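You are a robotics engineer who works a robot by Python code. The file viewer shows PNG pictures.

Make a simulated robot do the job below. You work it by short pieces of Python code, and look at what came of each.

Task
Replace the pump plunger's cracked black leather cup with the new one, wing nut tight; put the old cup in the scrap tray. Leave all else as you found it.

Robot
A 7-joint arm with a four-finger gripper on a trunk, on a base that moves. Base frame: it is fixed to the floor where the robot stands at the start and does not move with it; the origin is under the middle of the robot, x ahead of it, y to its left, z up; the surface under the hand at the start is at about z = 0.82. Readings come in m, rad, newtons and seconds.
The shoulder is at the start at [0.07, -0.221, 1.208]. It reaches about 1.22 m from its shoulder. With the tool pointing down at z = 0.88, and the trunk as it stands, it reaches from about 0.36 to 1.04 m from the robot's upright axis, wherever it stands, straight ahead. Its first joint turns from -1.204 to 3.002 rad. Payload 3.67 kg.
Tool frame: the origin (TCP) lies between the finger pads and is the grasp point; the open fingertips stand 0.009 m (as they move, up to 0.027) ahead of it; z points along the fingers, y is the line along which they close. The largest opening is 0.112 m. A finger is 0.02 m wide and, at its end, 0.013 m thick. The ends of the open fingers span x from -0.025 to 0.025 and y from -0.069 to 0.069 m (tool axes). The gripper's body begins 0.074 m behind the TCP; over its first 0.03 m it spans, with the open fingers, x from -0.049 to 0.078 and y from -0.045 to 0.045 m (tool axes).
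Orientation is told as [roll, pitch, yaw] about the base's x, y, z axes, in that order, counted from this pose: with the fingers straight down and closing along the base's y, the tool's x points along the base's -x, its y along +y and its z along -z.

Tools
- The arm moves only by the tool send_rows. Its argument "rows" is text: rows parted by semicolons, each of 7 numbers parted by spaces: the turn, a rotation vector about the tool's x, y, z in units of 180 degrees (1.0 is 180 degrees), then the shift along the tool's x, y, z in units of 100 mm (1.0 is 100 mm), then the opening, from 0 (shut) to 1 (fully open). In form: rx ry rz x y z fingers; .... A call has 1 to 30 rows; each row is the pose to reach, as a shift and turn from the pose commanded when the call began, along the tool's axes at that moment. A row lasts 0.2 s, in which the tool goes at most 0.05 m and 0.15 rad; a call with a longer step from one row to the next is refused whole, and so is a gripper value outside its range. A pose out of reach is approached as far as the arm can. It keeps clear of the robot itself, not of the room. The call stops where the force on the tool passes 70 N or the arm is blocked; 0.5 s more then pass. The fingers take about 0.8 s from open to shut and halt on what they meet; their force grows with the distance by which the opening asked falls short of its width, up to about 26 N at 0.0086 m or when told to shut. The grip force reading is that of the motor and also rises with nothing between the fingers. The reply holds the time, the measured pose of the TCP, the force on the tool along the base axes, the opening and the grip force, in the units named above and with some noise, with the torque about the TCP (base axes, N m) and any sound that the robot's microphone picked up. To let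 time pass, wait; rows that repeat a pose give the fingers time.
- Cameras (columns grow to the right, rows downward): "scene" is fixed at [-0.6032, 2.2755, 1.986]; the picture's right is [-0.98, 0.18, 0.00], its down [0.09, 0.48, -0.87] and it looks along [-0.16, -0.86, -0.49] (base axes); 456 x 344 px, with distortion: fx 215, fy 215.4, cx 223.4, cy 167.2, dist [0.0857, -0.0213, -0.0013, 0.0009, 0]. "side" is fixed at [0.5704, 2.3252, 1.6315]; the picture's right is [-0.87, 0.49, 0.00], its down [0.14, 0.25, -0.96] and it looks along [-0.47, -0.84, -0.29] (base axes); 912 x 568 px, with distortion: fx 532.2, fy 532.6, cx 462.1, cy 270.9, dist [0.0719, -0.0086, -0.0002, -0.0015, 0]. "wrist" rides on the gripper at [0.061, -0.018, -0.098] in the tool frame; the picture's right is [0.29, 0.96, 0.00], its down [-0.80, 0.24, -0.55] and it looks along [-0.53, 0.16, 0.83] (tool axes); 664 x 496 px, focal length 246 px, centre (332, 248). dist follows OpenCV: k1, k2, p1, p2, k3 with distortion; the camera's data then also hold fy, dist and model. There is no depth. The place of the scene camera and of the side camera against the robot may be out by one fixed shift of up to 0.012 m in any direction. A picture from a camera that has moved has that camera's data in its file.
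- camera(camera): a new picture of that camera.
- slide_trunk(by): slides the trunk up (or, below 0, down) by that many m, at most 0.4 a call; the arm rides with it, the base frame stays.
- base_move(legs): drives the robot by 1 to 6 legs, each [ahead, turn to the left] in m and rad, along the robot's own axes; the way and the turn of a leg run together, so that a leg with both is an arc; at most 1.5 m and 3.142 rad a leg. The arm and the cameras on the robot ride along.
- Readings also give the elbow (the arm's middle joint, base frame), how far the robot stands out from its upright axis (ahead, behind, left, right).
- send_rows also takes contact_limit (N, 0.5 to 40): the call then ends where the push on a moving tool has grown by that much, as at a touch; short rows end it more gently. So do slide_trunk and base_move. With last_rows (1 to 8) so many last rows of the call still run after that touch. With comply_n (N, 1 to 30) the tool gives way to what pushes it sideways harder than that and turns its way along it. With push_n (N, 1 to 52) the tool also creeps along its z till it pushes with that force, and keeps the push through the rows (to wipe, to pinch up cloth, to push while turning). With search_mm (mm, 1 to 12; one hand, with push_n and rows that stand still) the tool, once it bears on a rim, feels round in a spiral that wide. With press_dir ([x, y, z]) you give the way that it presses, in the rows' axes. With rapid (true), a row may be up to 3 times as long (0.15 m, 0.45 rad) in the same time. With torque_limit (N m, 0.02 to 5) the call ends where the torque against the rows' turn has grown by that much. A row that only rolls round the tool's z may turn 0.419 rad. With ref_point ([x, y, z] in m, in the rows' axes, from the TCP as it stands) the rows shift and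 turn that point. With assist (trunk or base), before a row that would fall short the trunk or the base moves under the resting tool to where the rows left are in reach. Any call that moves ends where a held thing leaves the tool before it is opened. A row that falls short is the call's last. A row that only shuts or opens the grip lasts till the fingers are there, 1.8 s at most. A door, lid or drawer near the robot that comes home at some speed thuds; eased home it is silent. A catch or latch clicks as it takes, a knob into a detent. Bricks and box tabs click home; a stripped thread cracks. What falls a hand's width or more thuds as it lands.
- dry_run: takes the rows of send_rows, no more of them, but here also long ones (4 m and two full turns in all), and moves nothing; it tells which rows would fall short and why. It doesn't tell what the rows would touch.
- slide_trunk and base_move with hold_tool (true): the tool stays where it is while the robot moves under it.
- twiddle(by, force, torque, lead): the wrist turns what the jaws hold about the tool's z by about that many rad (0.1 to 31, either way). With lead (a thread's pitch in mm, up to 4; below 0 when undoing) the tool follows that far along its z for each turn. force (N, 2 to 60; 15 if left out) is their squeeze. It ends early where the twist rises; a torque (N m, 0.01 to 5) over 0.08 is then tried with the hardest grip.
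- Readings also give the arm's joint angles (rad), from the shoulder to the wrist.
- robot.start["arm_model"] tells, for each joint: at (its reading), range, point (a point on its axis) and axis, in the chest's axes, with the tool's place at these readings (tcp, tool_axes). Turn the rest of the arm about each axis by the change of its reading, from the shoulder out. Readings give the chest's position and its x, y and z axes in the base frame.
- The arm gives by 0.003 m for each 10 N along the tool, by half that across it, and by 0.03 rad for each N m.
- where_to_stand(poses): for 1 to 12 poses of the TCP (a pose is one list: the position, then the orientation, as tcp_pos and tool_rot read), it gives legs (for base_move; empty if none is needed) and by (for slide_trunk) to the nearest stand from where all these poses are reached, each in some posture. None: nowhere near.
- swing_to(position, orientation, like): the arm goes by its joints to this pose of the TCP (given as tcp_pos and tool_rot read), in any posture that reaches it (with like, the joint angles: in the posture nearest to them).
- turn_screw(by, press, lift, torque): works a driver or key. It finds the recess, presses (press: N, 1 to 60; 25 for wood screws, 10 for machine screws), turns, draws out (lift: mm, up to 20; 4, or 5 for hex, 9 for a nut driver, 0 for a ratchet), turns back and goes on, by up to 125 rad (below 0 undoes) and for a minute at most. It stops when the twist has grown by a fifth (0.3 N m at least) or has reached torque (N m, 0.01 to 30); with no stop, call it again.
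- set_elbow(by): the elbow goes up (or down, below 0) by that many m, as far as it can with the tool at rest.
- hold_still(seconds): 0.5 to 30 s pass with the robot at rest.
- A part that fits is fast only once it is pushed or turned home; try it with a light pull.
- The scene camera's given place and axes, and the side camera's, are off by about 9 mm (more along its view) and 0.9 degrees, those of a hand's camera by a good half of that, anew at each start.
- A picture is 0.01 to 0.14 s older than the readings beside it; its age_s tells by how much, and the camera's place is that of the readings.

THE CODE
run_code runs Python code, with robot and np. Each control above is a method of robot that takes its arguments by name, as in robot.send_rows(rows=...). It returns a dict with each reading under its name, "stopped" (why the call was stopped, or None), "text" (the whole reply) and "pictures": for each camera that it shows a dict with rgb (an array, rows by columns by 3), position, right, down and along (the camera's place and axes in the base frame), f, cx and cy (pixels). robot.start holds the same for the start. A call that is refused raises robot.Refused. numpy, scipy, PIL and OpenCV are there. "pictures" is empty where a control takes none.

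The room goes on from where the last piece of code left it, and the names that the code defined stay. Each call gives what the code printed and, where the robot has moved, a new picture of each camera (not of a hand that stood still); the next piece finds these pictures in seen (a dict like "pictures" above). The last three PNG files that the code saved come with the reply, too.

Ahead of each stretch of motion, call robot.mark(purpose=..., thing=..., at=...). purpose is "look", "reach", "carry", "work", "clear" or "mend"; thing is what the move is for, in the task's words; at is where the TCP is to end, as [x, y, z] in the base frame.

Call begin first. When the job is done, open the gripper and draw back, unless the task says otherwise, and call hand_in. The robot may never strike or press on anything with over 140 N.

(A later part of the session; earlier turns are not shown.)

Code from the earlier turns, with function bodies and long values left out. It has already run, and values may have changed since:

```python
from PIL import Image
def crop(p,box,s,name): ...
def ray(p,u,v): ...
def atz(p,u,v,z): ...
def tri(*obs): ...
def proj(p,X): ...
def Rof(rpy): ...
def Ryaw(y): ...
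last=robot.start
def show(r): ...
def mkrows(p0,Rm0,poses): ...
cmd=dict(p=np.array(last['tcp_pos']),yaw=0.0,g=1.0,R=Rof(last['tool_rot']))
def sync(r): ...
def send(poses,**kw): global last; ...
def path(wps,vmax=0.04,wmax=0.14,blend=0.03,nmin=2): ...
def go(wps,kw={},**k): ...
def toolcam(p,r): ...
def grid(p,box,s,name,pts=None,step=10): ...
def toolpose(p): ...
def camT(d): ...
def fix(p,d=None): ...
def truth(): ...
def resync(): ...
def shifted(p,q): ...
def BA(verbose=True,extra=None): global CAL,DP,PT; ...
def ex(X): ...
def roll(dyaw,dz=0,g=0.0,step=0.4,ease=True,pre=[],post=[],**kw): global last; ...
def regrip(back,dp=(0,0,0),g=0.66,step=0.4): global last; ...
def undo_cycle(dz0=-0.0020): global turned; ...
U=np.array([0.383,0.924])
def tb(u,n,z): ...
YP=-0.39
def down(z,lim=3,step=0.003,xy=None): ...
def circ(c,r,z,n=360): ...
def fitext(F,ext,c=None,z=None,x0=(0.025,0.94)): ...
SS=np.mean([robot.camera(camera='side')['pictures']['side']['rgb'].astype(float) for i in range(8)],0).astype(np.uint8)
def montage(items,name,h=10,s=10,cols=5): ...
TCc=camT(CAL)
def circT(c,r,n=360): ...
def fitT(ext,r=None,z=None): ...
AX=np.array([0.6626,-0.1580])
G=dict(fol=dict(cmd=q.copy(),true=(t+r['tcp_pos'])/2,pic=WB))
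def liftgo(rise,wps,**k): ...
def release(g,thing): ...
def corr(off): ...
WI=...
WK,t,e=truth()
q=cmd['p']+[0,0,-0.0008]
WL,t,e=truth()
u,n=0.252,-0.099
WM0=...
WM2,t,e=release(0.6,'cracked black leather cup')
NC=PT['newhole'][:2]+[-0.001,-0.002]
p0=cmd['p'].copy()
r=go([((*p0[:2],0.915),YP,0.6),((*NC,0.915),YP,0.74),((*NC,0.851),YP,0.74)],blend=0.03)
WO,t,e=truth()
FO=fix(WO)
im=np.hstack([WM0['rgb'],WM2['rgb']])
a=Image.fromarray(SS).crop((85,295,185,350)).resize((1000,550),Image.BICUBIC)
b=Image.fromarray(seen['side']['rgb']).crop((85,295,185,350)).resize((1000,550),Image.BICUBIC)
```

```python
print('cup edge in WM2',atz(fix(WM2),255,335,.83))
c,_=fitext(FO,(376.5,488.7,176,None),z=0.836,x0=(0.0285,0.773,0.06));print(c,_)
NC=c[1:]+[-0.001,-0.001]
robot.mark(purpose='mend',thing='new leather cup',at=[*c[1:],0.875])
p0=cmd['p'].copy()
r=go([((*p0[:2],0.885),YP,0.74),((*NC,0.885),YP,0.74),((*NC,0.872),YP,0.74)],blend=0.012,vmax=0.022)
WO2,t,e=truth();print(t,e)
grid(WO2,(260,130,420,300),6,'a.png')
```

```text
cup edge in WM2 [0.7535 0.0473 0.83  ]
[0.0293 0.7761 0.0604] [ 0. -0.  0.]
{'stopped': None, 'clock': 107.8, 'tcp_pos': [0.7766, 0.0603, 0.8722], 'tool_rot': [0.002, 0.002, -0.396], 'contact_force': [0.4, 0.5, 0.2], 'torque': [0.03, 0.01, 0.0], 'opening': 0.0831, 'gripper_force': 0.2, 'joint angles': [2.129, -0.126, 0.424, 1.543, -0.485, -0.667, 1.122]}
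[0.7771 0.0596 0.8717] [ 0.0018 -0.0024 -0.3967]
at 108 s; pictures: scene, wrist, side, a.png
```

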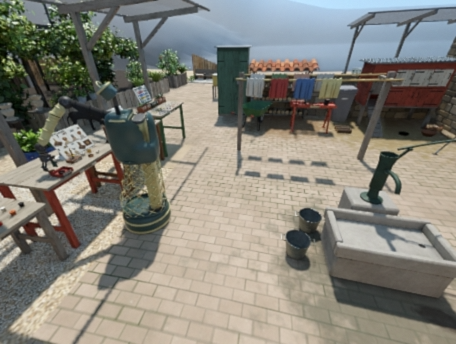

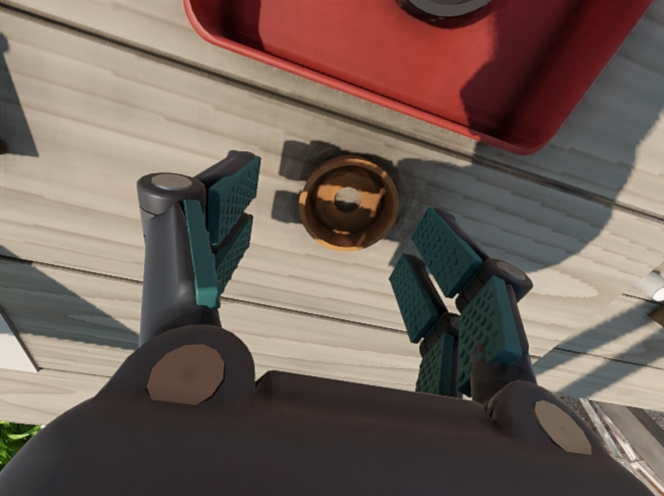

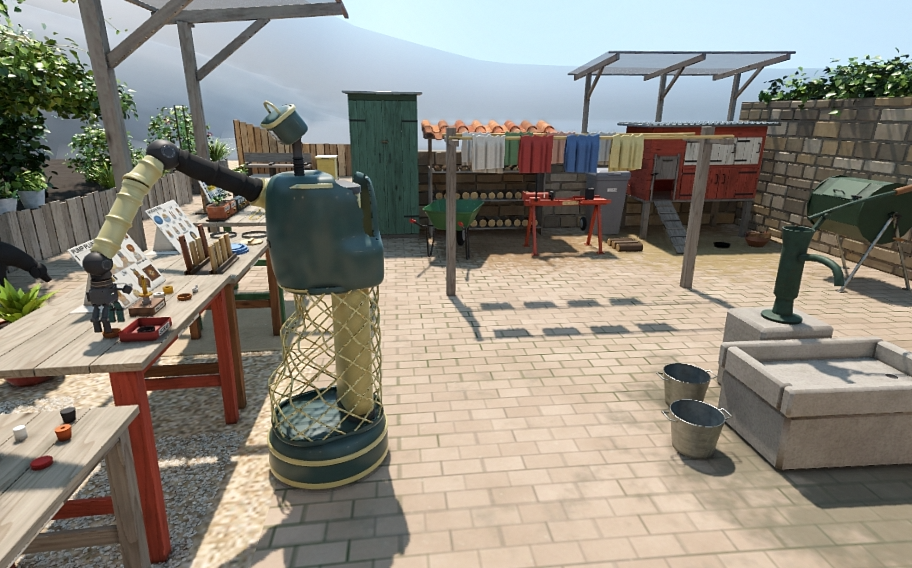

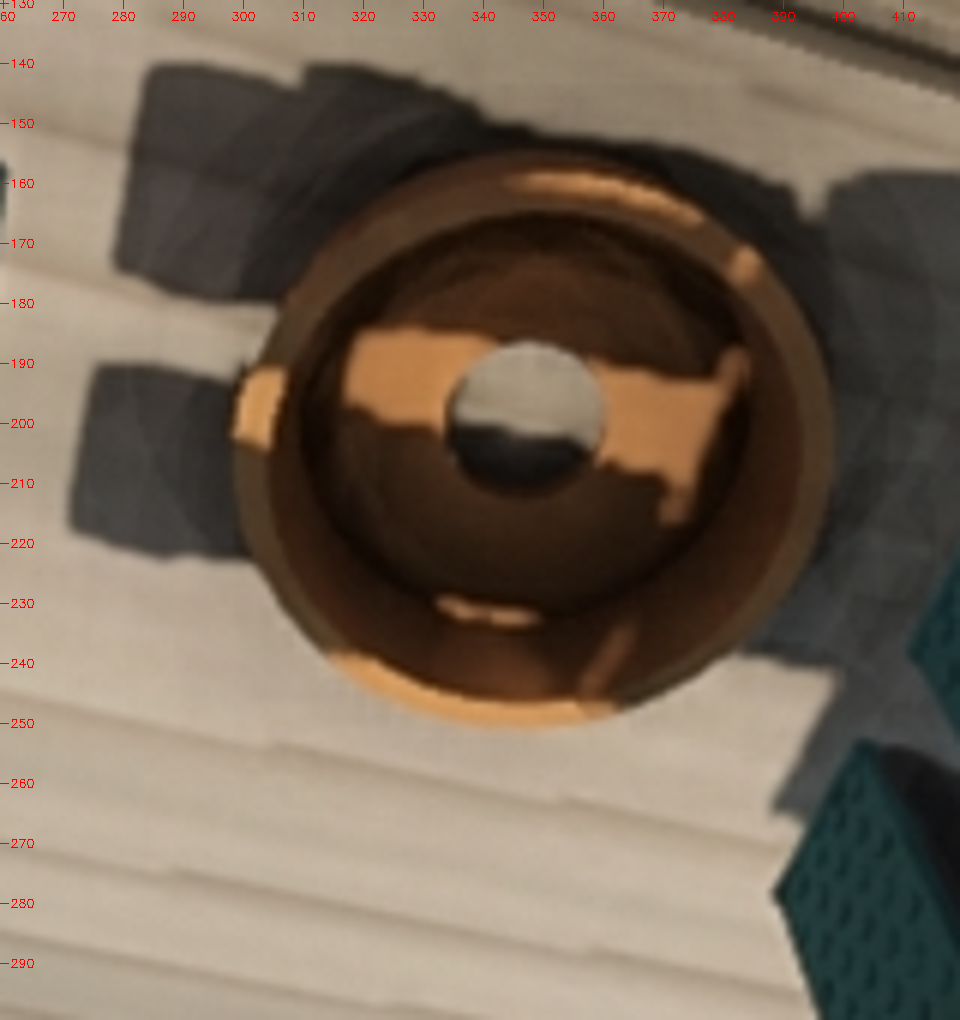

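```python
c,_=fitT((298.3,398.5,158,251),r=0.0285);print(c,_)
c2,_=fitT((298.3,398.5,158,251),z=0.872-0.8365);print(c2,_)
ref,_=fitT((276.7,391,180,279.3),r=0.0285);print('upper cup in grip',ref,_)
d=corr(c[:2]-[-0.0008,0]);print(d)
robot.mark(purpose='reach',thing='new leather cup',at=[*(cmd['p']+d)[:2],0.85])
q=np.r_[(cmd['p']+d)[:2],0.8495]
r=go([((*q[:2],0.862),YP,0.72),(q,YP,0.66)],blend=0.005,vmax=0.012)
WO3,t,e=truth();print(t,e)
grid(WO3,(260,130,420,300),6,'a.png')
```

```text
[0.0054 0.007  0.0349] [-0.0451  0.0449  0.0437 -0.0547]
[0.0051 0.0071 0.0286] [-0.0451  0.0449  0.0437 -0.0547]
upper cup in grip [-0.0008 -0.0001  0.0121] [ 0.001  -0.001  -0.001   0.0013]
[-0.003   0.0088  0.    ]
{'stopped': None, 'clock': 109.3, 'tcp_pos': [0.7738, 0.0682, 0.8499], 'tool_rot': [0.002, 0.004, -0.396], 'contact_force': [-0.3, 1.2, 0.4], 'torque': [-0.01, -0.02, -0.01], 'opening': 0.0741, 'gripper_force': 0.1, 'joint angles': [2.098, -0.148, 0.414, 1.529, -0.482, -0.644, 1.131]}
[0.7742 0.0689 0.8489] [ 0.0008 -0.0005 -0.3962]
at 109 s; pictures: scene, wrist, side, a.png
```

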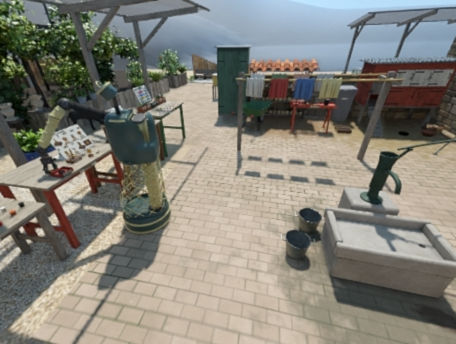

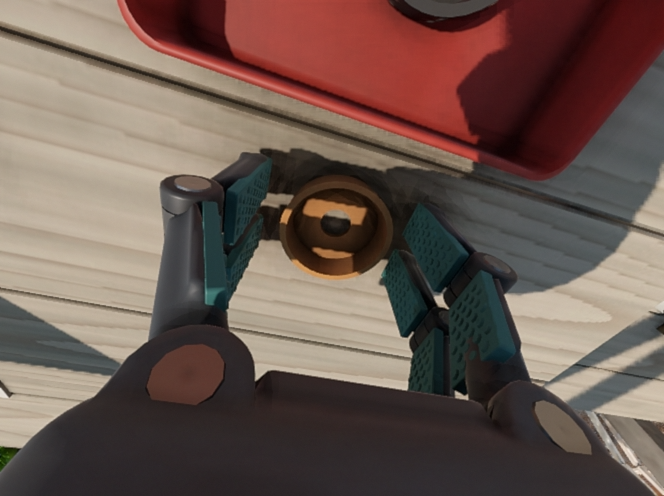

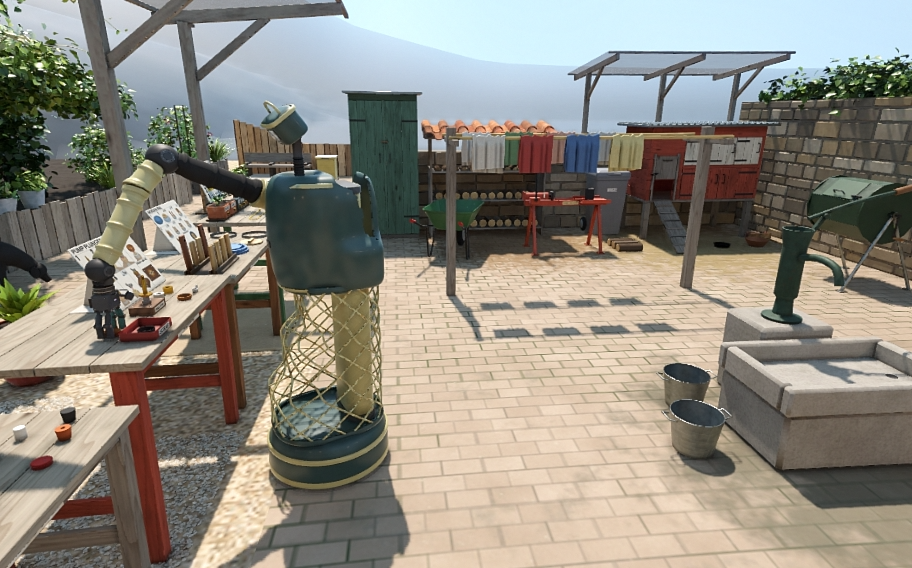

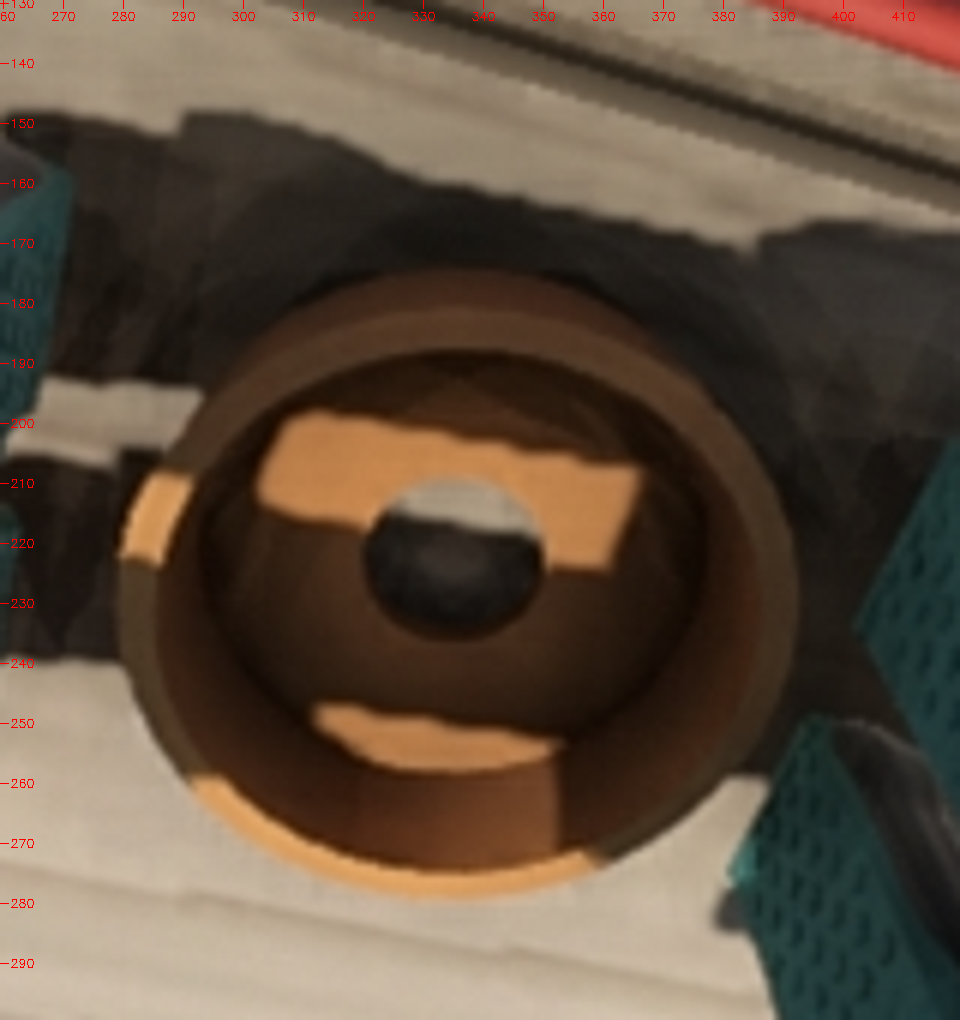

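```python
q=cmd['p']+corr([-0.0005,0.0007])
r=send([(q,YP,0.56),(q,YP,0)]);show(r)
WO4,t,e=truth()
grid(WO4,(260,130,420,300),6,'a.png')
if 0.05<r['opening']<0.058:
    AXc=G['old']['cmd'][:2]+[-0.0003,-0.0003]
    robot.mark(purpose='carry',thing='new leather cup',at=[*AX,0.925])
    r=liftgo(0.011,[((*q[:2],0.93),YP,0),(tb(0.09,0.01,1.04),YP,0),((*AXc,1.04),YP,0),((*AXc,1.008),YP,0)],blend=0.04)
    WP,t,e=truth();print(t,e)
    grid(WP,(290,180,380,260),11,'b.png',step=5)
```

```text
{'stopped': None, 'clock': 110.6, 'tcp_pos': [0.773, 0.0692, 0.8494], 'tool_rot': [0.002, 0.004, -0.396], 'contact_force': [0.0, 0.5, 1.1], 'torque': [0.04, -0.01, 0.01], 'opening': 0.0547, 'gripper_force': 25.7, 'joint angles': [2.098, -0.148, 0.415, 1.527, -0.48, -0.646, 1.129]}
{'stopped': None, 'clock': 113.8, 'tcp_pos': [0.6637, -0.1604, 1.0084], 'tool_rot': [0.0, 0.004, -0.399], 'contact_force': [1.0, 0.2, -0.9], 'torque': [-0.01, 0.01, 0.0], 'opening': 0.0547, 'gripper_force': 26.1, 'joint angles': [2.512, 0.206, 0.283, 2.014, -0.578, -0.63, 0.997]}
[ 0.6633 -0.1591  1.0068] [-0.0004  0.0008 -0.3968]
at 114 s; pictures: scene, wrist, side, a.png, b.png
```

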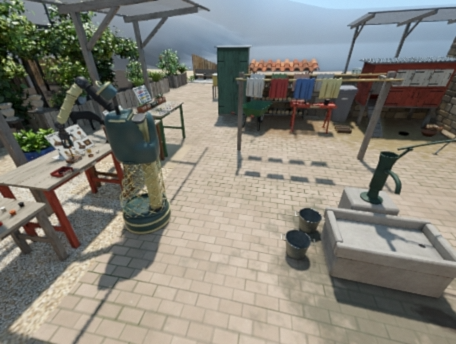

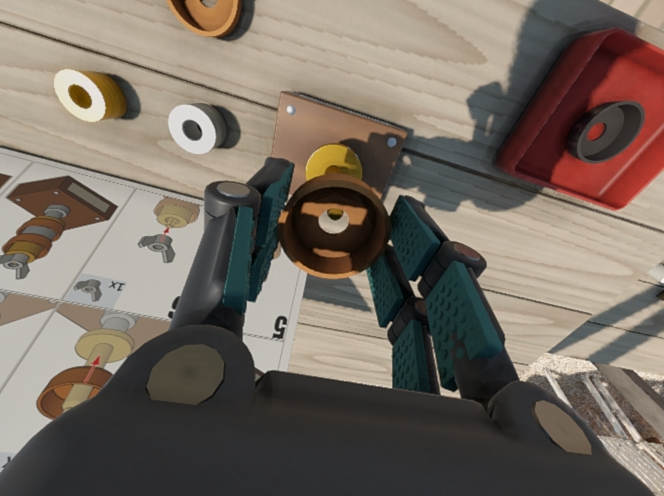

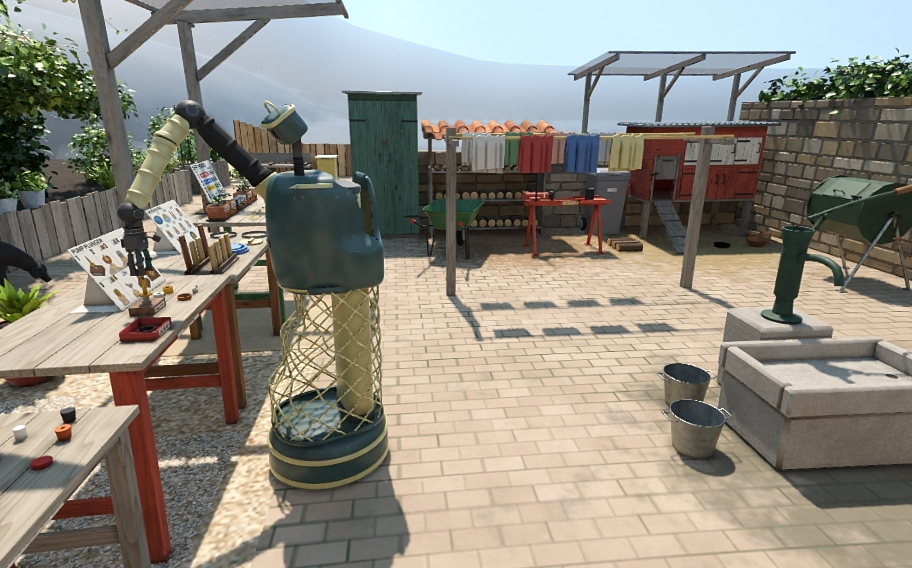

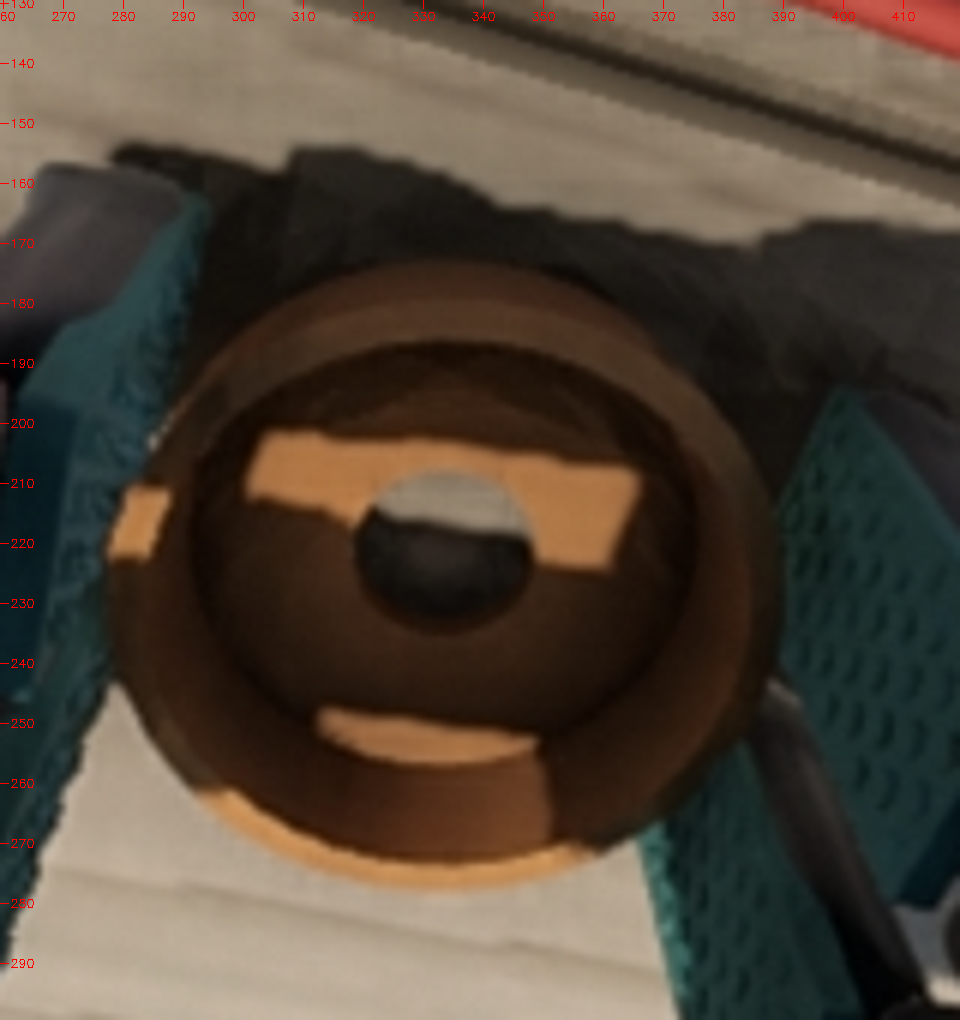

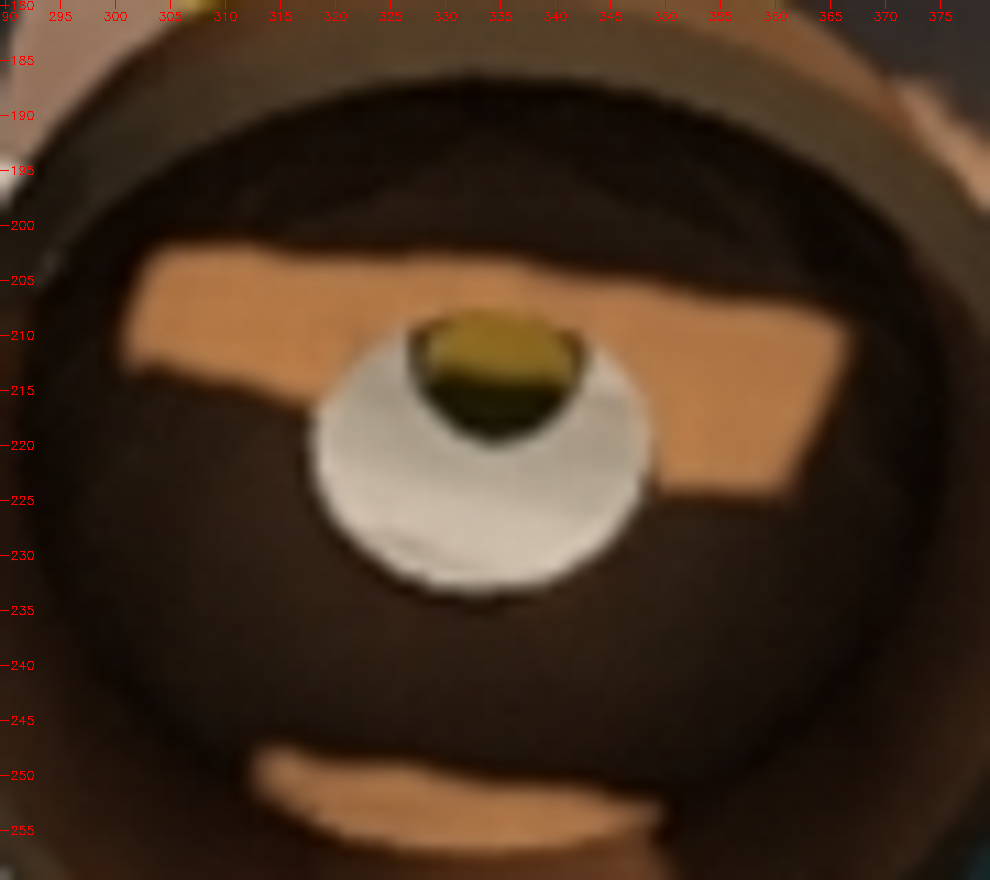

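```python
def tz(u,v,z): return atz(TCc,u,v,z)
tipT=tz(334.7,213.5,1.0077-0.973);hole=tz(333.2,221.3,0.025);print(tipT,hole)
d=corr(tipT[:2]-hole[:2]);print(d)
def slide(xy,zs,lim=6):
    yw=cmd['yaw'];p0=cmd['p'].copy()
    r=send([(np.r_[xy,z],yw,cmd['g']) for z in zs],contact_limit=lim)
    if r['stopped']:
        zt=(r['tcp_pos'][2]+truth()[1][2])/2;cmd['p']=np.r_[xy,zt];cmd['yaw']=yw;cmd['R']=Ryaw(yw)
    show(r);return r
xy=(cmd['p']+d*0.8)[:2]
r=slide(xy,np.r_[1.005,np.arange(1.0,0.9165,-0.005)])
WQ,t,e=truth();print(t,e,cmd['p'])
grid(WQ,(260,130,420,350),5,'a.png')
```

```text
[0.001  0.0002 0.0347] [ 0.0007 -0.0007  0.025 ]
[0.0001 0.001  0.    ]
{'stopped': "stopped in row 18: the force on the tool changed by as much as was asked; the commanded pose now lies on the row's line, as far along as the tool got", 'clock': 118.0, 'tcp_pos': [0.6633, -0.159, 0.9254], 'tool_rot': [0.002, 0.002, -0.399], 'contact_force': [-0.5, -1.1, 1.5], 'torque': [0.03, 0.0, -0.03], 'opening': 0.0547, 'gripper_force': 25.2, 'joint angles': [2.382, 0.154, 0.243, 2.007, -0.62, -0.485, 1.033]}
[ 0.6633 -0.1589  0.9239] [ 0.0037  0.0012 -0.3974] [ 0.6633 -0.1596  0.9246]
at 118 s; pictures: scene, wrist, side, a.png
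```

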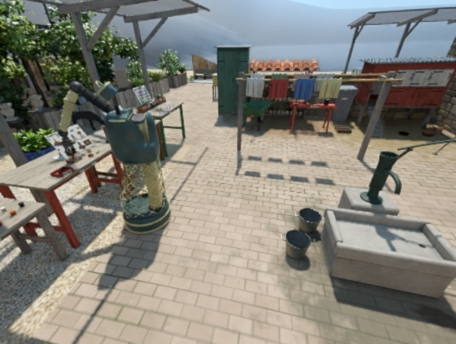

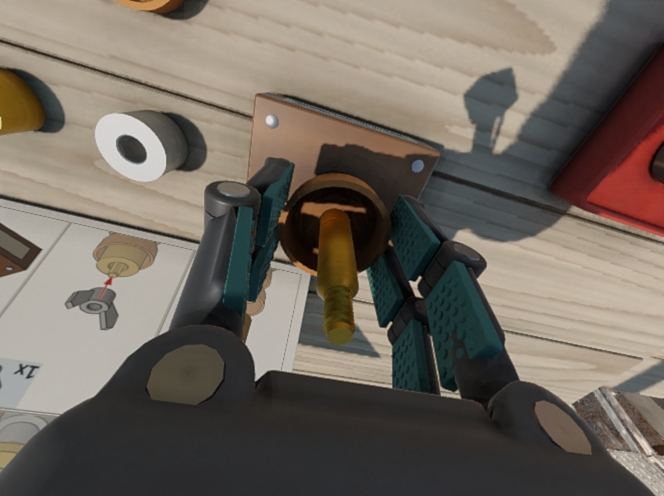

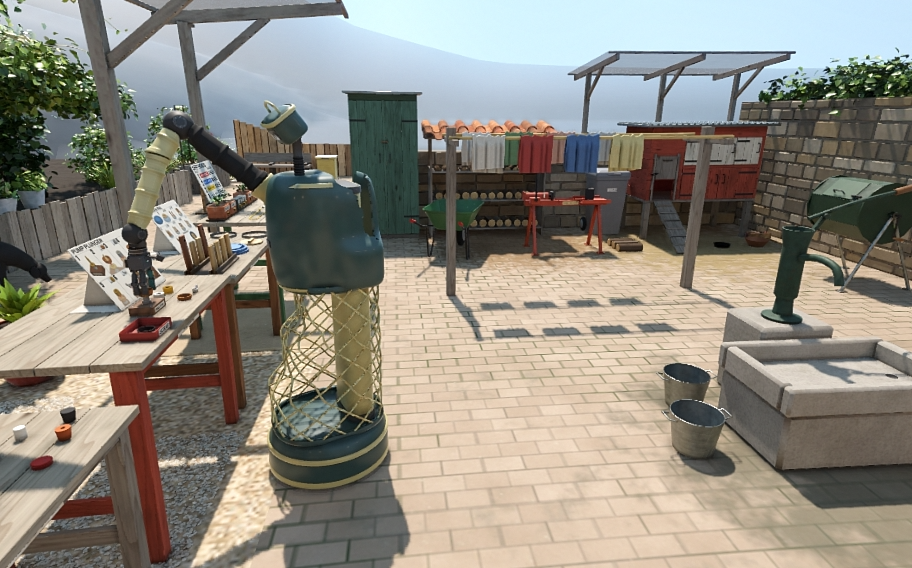

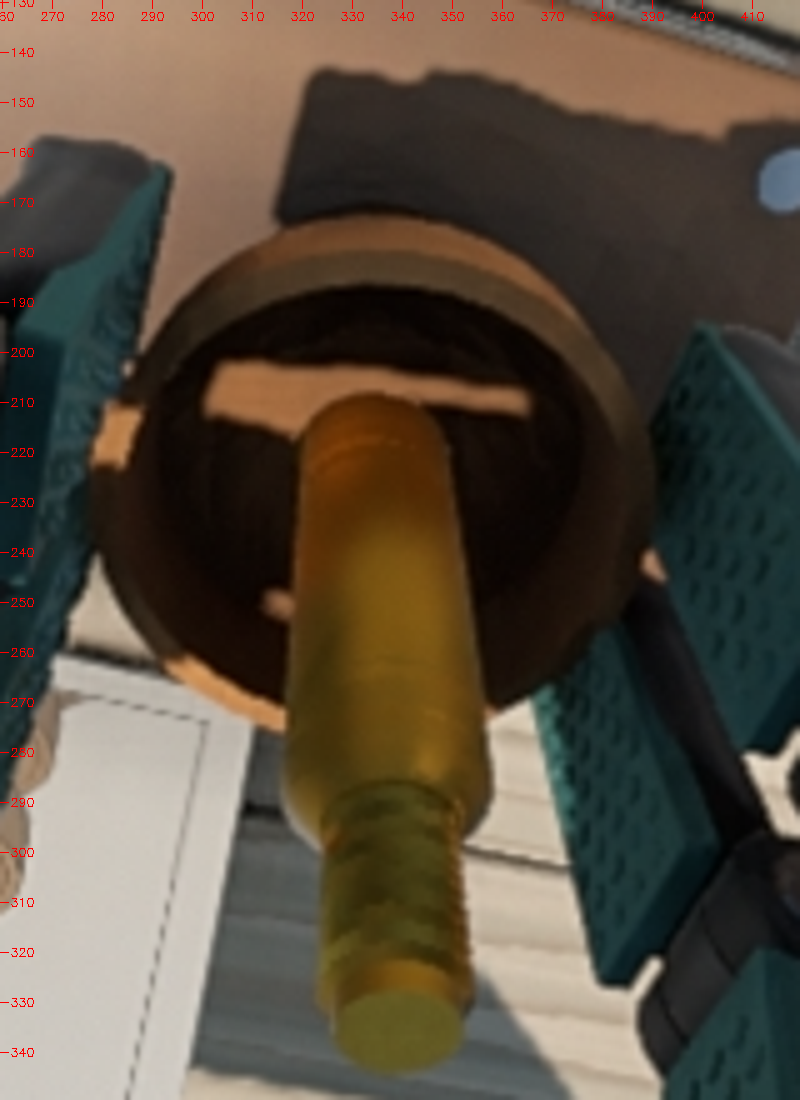

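```python
WQ2,t,e=release(0.62,'new leather cup')
AXc=cmd['p'][:2].copy()
pk=G['spa']['park']
robot.mark(purpose='reach',thing='spacer',at=G['spa']['parktrue'].tolist())
r=go([((*AXc,1.025),YP,0.62),((*(pk[:2]+0.03*U),1.02),YP,0.6),((*pk[:2],0.96),YP,0.58),((*pk[:2],0.884),YP,0.58)],blend=0.03)
WR,t,e=truth();print(t,e)
FR=fix(WR)
grid(WR,(260,130,420,300),6,'a.png',proj(FR,circ(G['spa']['parktrue'][:2],0.0211,0.8485,40)))
grid(WQ2,(260,130,420,350),5,'b.png')
```

```text
{'stopped': None, 'clock': 118.9, 'tcp_pos': [0.6637, -0.1596, 0.9252], 'tool_rot': [0.002, 0.004, -0.399], 'contact_force': [0.3, 0.1, 0.3], 'torque': [0.01, 0.02, 0.0], 'opening': 0.0694, 'gripper_force': 0.2, 'joint angles': [2.382, 0.154, 0.243, 2.007, -0.618, -0.487, 1.033]}
{'stopped': None, 'clock': 121.8, 'tcp_pos': [0.6213, -0.2861, 0.8864], 'tool_rot': [0.002, 0.002, -0.397], 'contact_force': [0.1, -0.4, 0.3], 'torque': [0.04, 0.02, -0.02], 'opening': 0.0656, 'gripper_force': 0.1, 'joint angles': [2.382, 0.293, 0.058, 2.093, -0.745, -0.374, 0.944]}
[ 0.6223 -0.2855  0.8849] [ 0.0018 -0.0001 -0.3965]
at 122 s; pictures: scene, wrist, side, a.png, b.png
```

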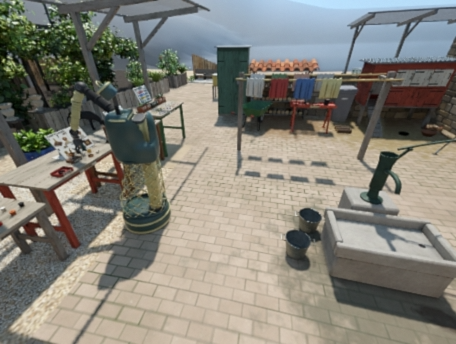

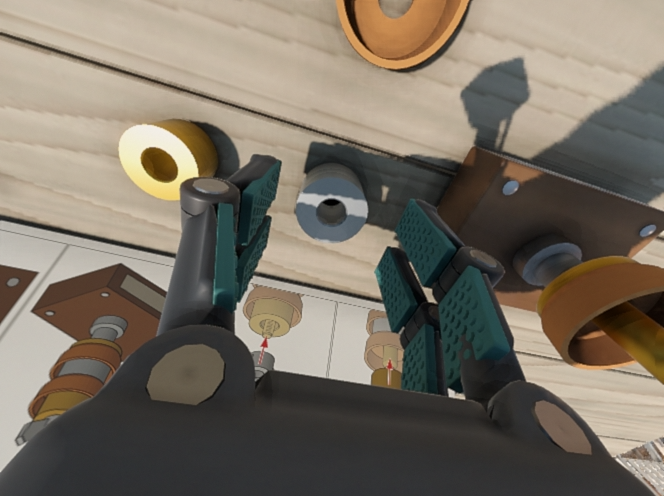

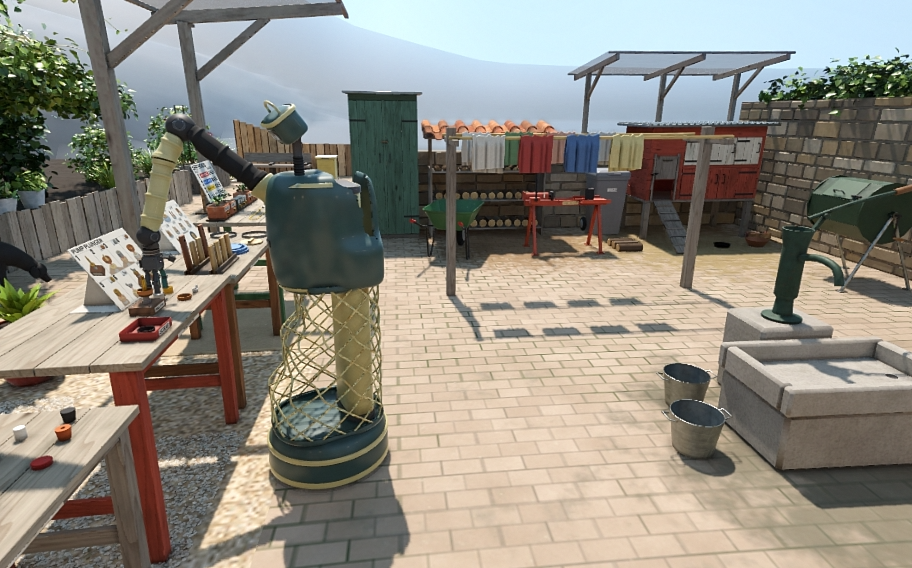

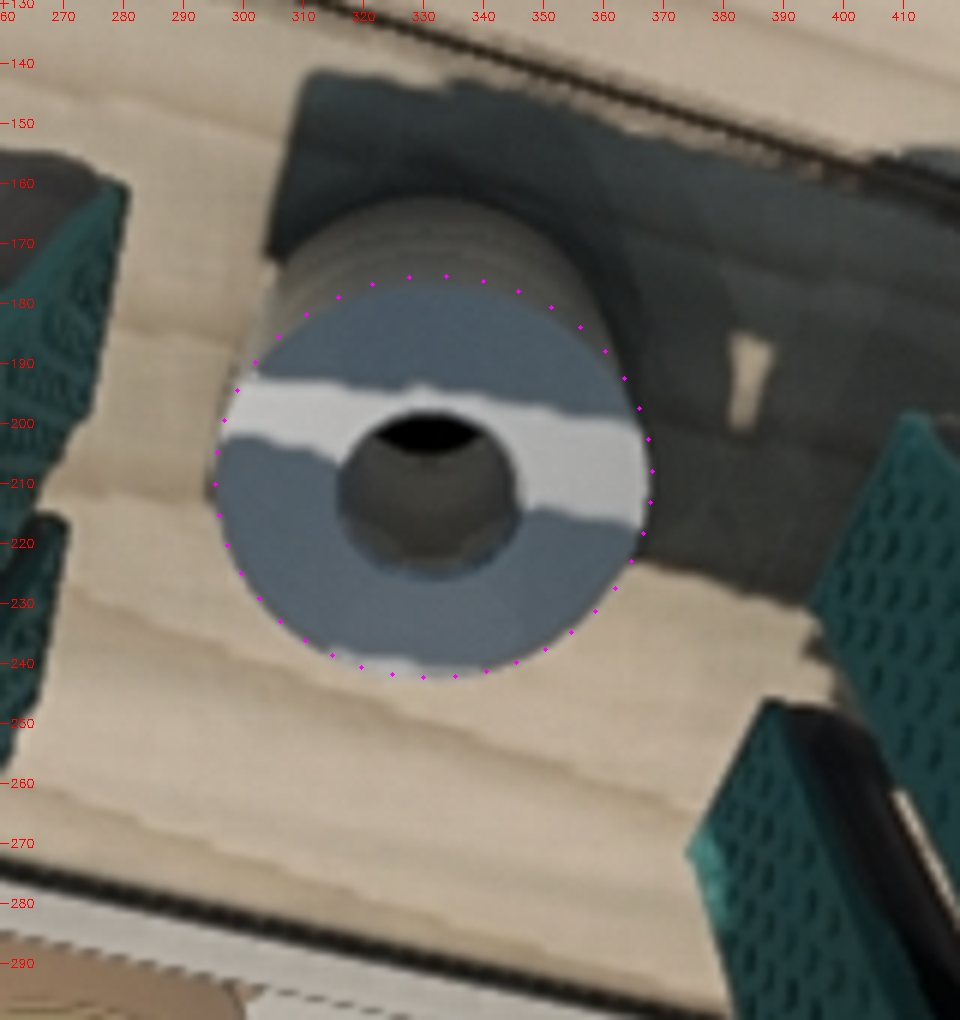

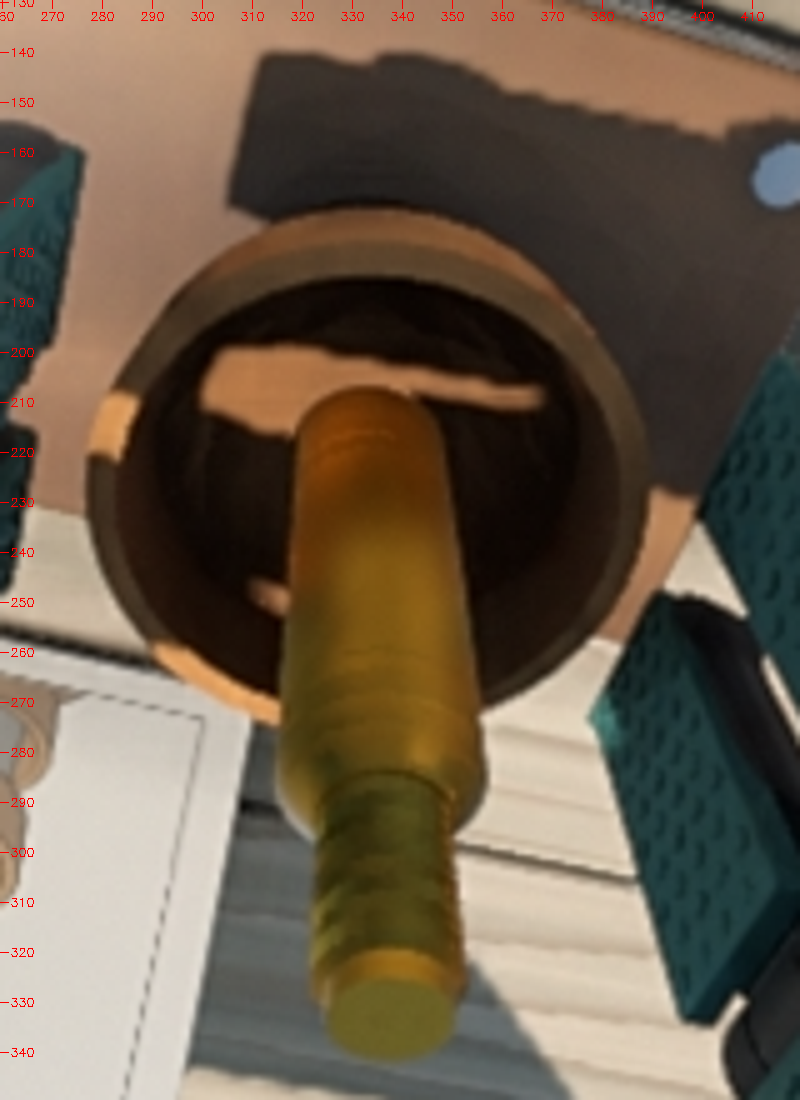

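```python
c,_=fitT((295,367.7,176.5,242.7),r=0.0211);ref,_=fitT((292.7,375.5,193.4,265),r=0.0211);print(c,ref)
d=corr(c[:2]-ref[:2]);print(d)
q=np.r_[(cmd['p']+d*0.8)[:2],0.8625]
ps=path([(q,YP,0.5)],vmax=0.012)
r=send(ps+[(q,YP,0)]);show(r)
WR2,t,e=truth();print(t,e)
grid(WR2,(260,130,420,300),6,'a.png',proj(TCc,circT(ref,0.0211,40)))
def screws(p):
    F=fix(p);return [(k,proj(F,PT[k])[0]) for k in('sNL','sNR')]
if 0.036<r['opening']<0.042:
    robot.mark(purpose='carry',thing='spacer',at=[*AX,0.943])
    r=liftgo(0.011,[((*q[:2],0.97),YP,0),(tb(-0.09,0.008,1.05),YP,0),((*AXc,1.05),YP,0),((*AXc,1.021),YP,0)],blend=0.04)
    WS1,t,e=truth();print(t,e)
    grid(WS1,(260,90,420,280),6,'b.png',[s_[1] for s_ in screws(WS1)])
```

```text
[ 0.0002 -0.0015  0.037 ] [-0.0007  0.0001  0.0154]
[-0.0014 -0.0011  0.    ]
{'stopped': None, 'clock': 124.6, 'tcp_pos': [0.6191, -0.2866, 0.8646], 'tool_rot': [0.004, 0.0, -0.395], 'contact_force': [-0.1, -1.0, 0.4], 'torque': [0.01, 0.0, -0.03], 'opening': 0.0404, 'gripper_force': 26.1, 'joint angles': [2.344, 0.272, 0.042, 2.091, -0.75, -0.321, 0.949]}
[ 0.6198 -0.2865  0.863 ] [ 0.0032 -0.0018 -0.3956]
{'stopped': None, 'clock': 127.4, 'tcp_pos': [0.6619, -0.1595, 1.0229], 'tool_rot': [0.004, 0.0, -0.395], 'contact_force': [-0.3, 0.2, -2.2], 'torque': [0.05, 0.0, 0.0], 'opening': 0.0404, 'gripper_force': 26.0, 'joint angles': [2.536, 0.213, 0.29, 2.018, -0.571, -0.649, 0.993]}
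[ 0.6628 -0.159   1.0206] [ 0.0036  0.0012 -0.3967]
at 127 s; pictures: scene, wrist, side, a.png, b.png
```

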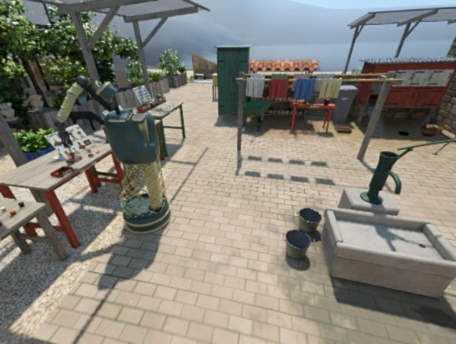

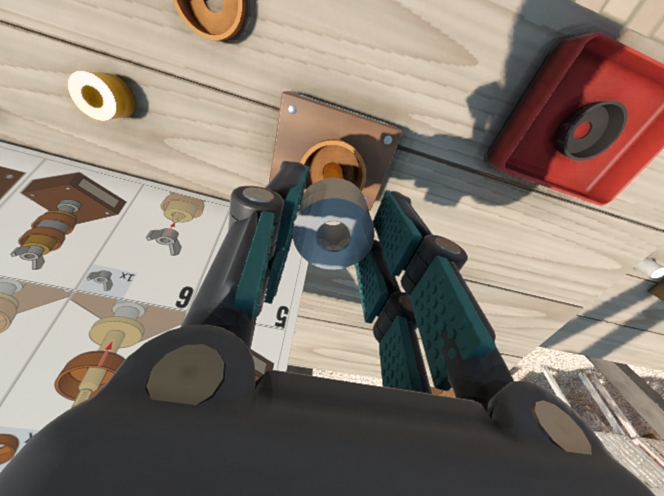

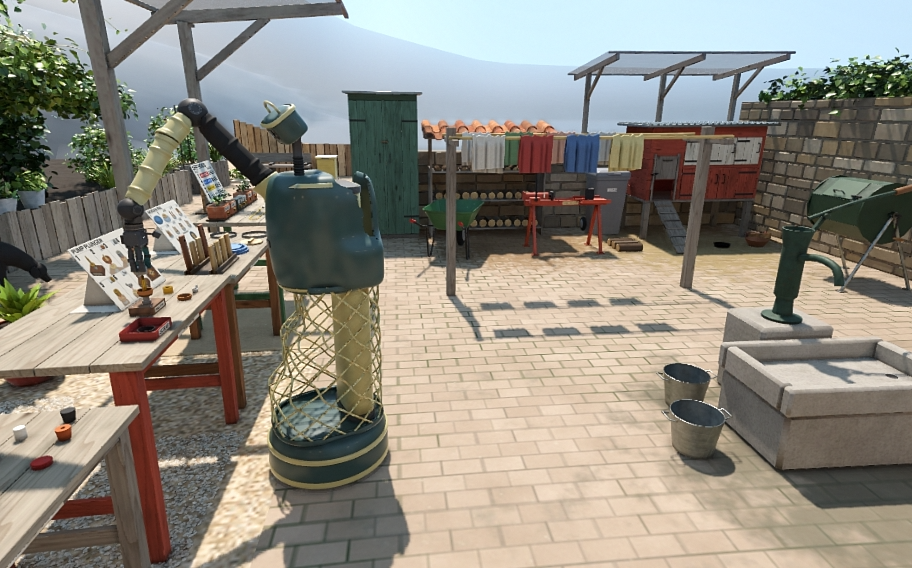

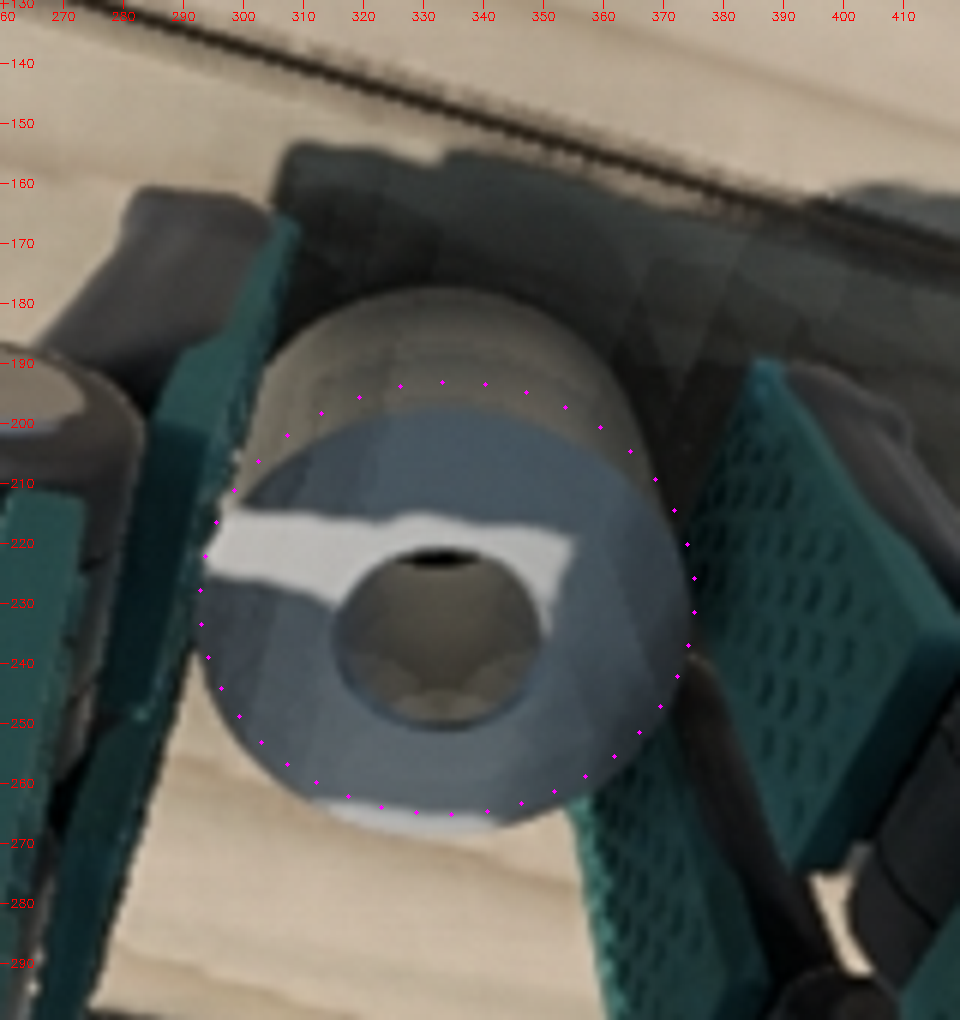

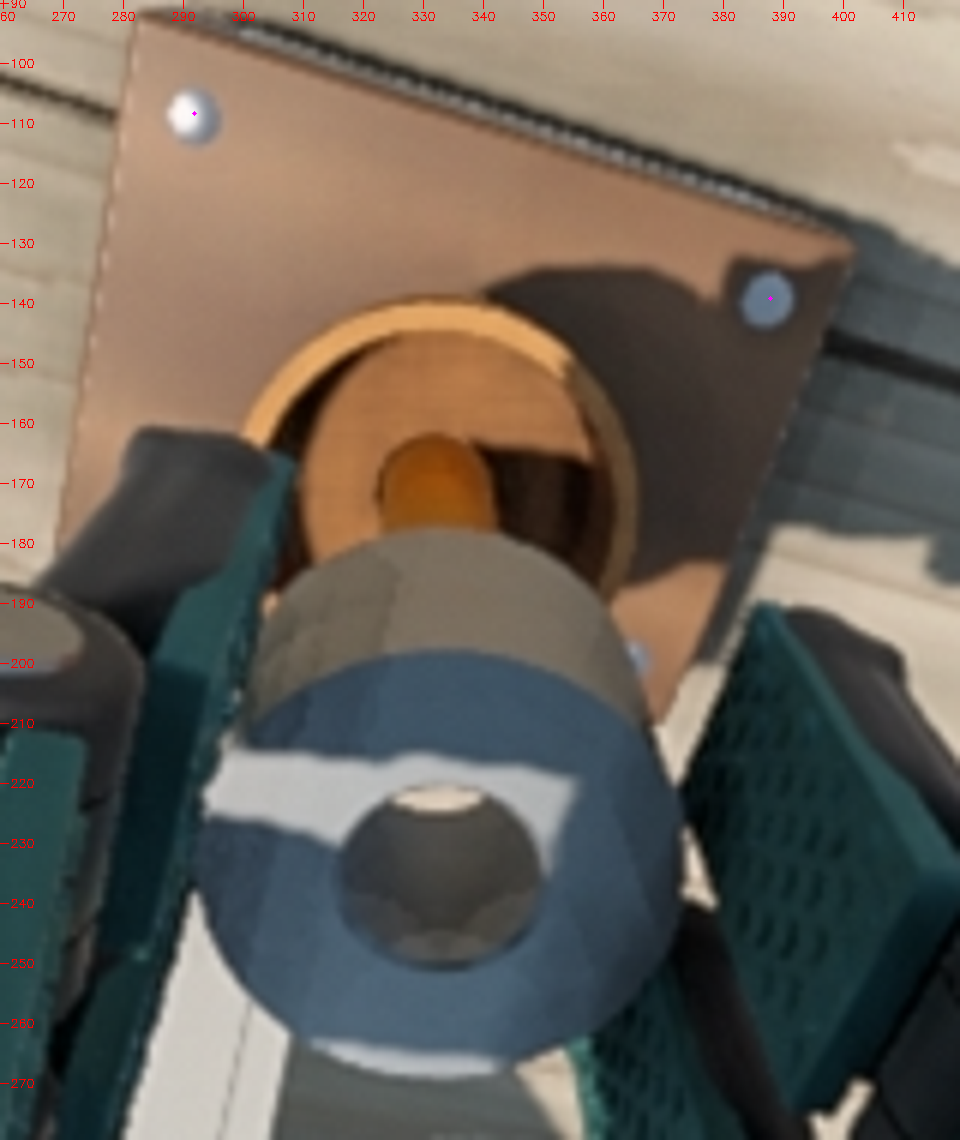

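```python
c,_=fitT((291.7,374.3,197.5,269),r=0.0211);print('spacer in hand',c,_)
sh=tz(332.3,171.7,1.0215-0.900);print('shaft foot in tool',sh)
t,Rm=toolpose(WS1);AXt=np.array([0.6632,-0.1587])
print('rod by pose',Rm.T@(np.r_[AXt,0.96]-t), 'shaft foot world',t+Rm@sh)
rod=(Rm.T@(np.r_[(t+Rm@sh)[:2],0.96]-t))[:2];print(rod)
d=corr(rod-c[:2]);print(d)
xy=(cmd['p']+d)[:2];print(xy, G['spa']['cmd'][:2]+corr(ref[:2]-c[:2])[:2])
```

```text
spacer in hand [-0.0023 -0.      0.014 ] [-0.0304  0.0304  0.0322 -0.0387]
shaft foot in tool [-0.0003  0.0002  0.1215]
rod by pose [-0.0003  0.0002  0.0606] shaft foot world [ 0.6632 -0.1585  0.8991]
[-0.0002  0.0004]
[-0.0018  0.0012  0.    ]
[ 0.6615 -0.1584] [ 0.6621 -0.1594]
at 127 s; pictures: none, as the robot has not moved
```

```python
xy=np.array([0.6619,-0.1588])
r=slide(xy,np.r_[1.018,np.arange(1.013,0.934,-0.005)],lim=7)
WS2,t,e=truth();print(t,e,cmd['p'])
grid(WS2,(260,130,420,320),6,'a.png')
```

```text
{'stopped': "stopped in row 17: the force on the tool changed by as much as was asked; the commanded pose now lies on the row's line, as far along as the tool got", 'clock': 131.6, 'tcp_pos': [0.6607, -0.1584, 0.9415], 'tool_rot': [0.002, 0.0, -0.395], 'contact_force': [-0.1, 0.1, -0.9], 'torque': [-0.04, -0.01, -0.01], 'opening': 0.0404, 'gripper_force': 25.7, 'joint angles': [2.414, 0.157, 0.246, 2.018, -0.604, -0.503, 1.023]}
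[ 0.6616 -0.1571  0.941 ] [ 0.0047  0.0001 -0.3963] [ 0.6619 -0.1588  0.9412]
at 132 s; pictures: scene, wrist, side, a.png
```

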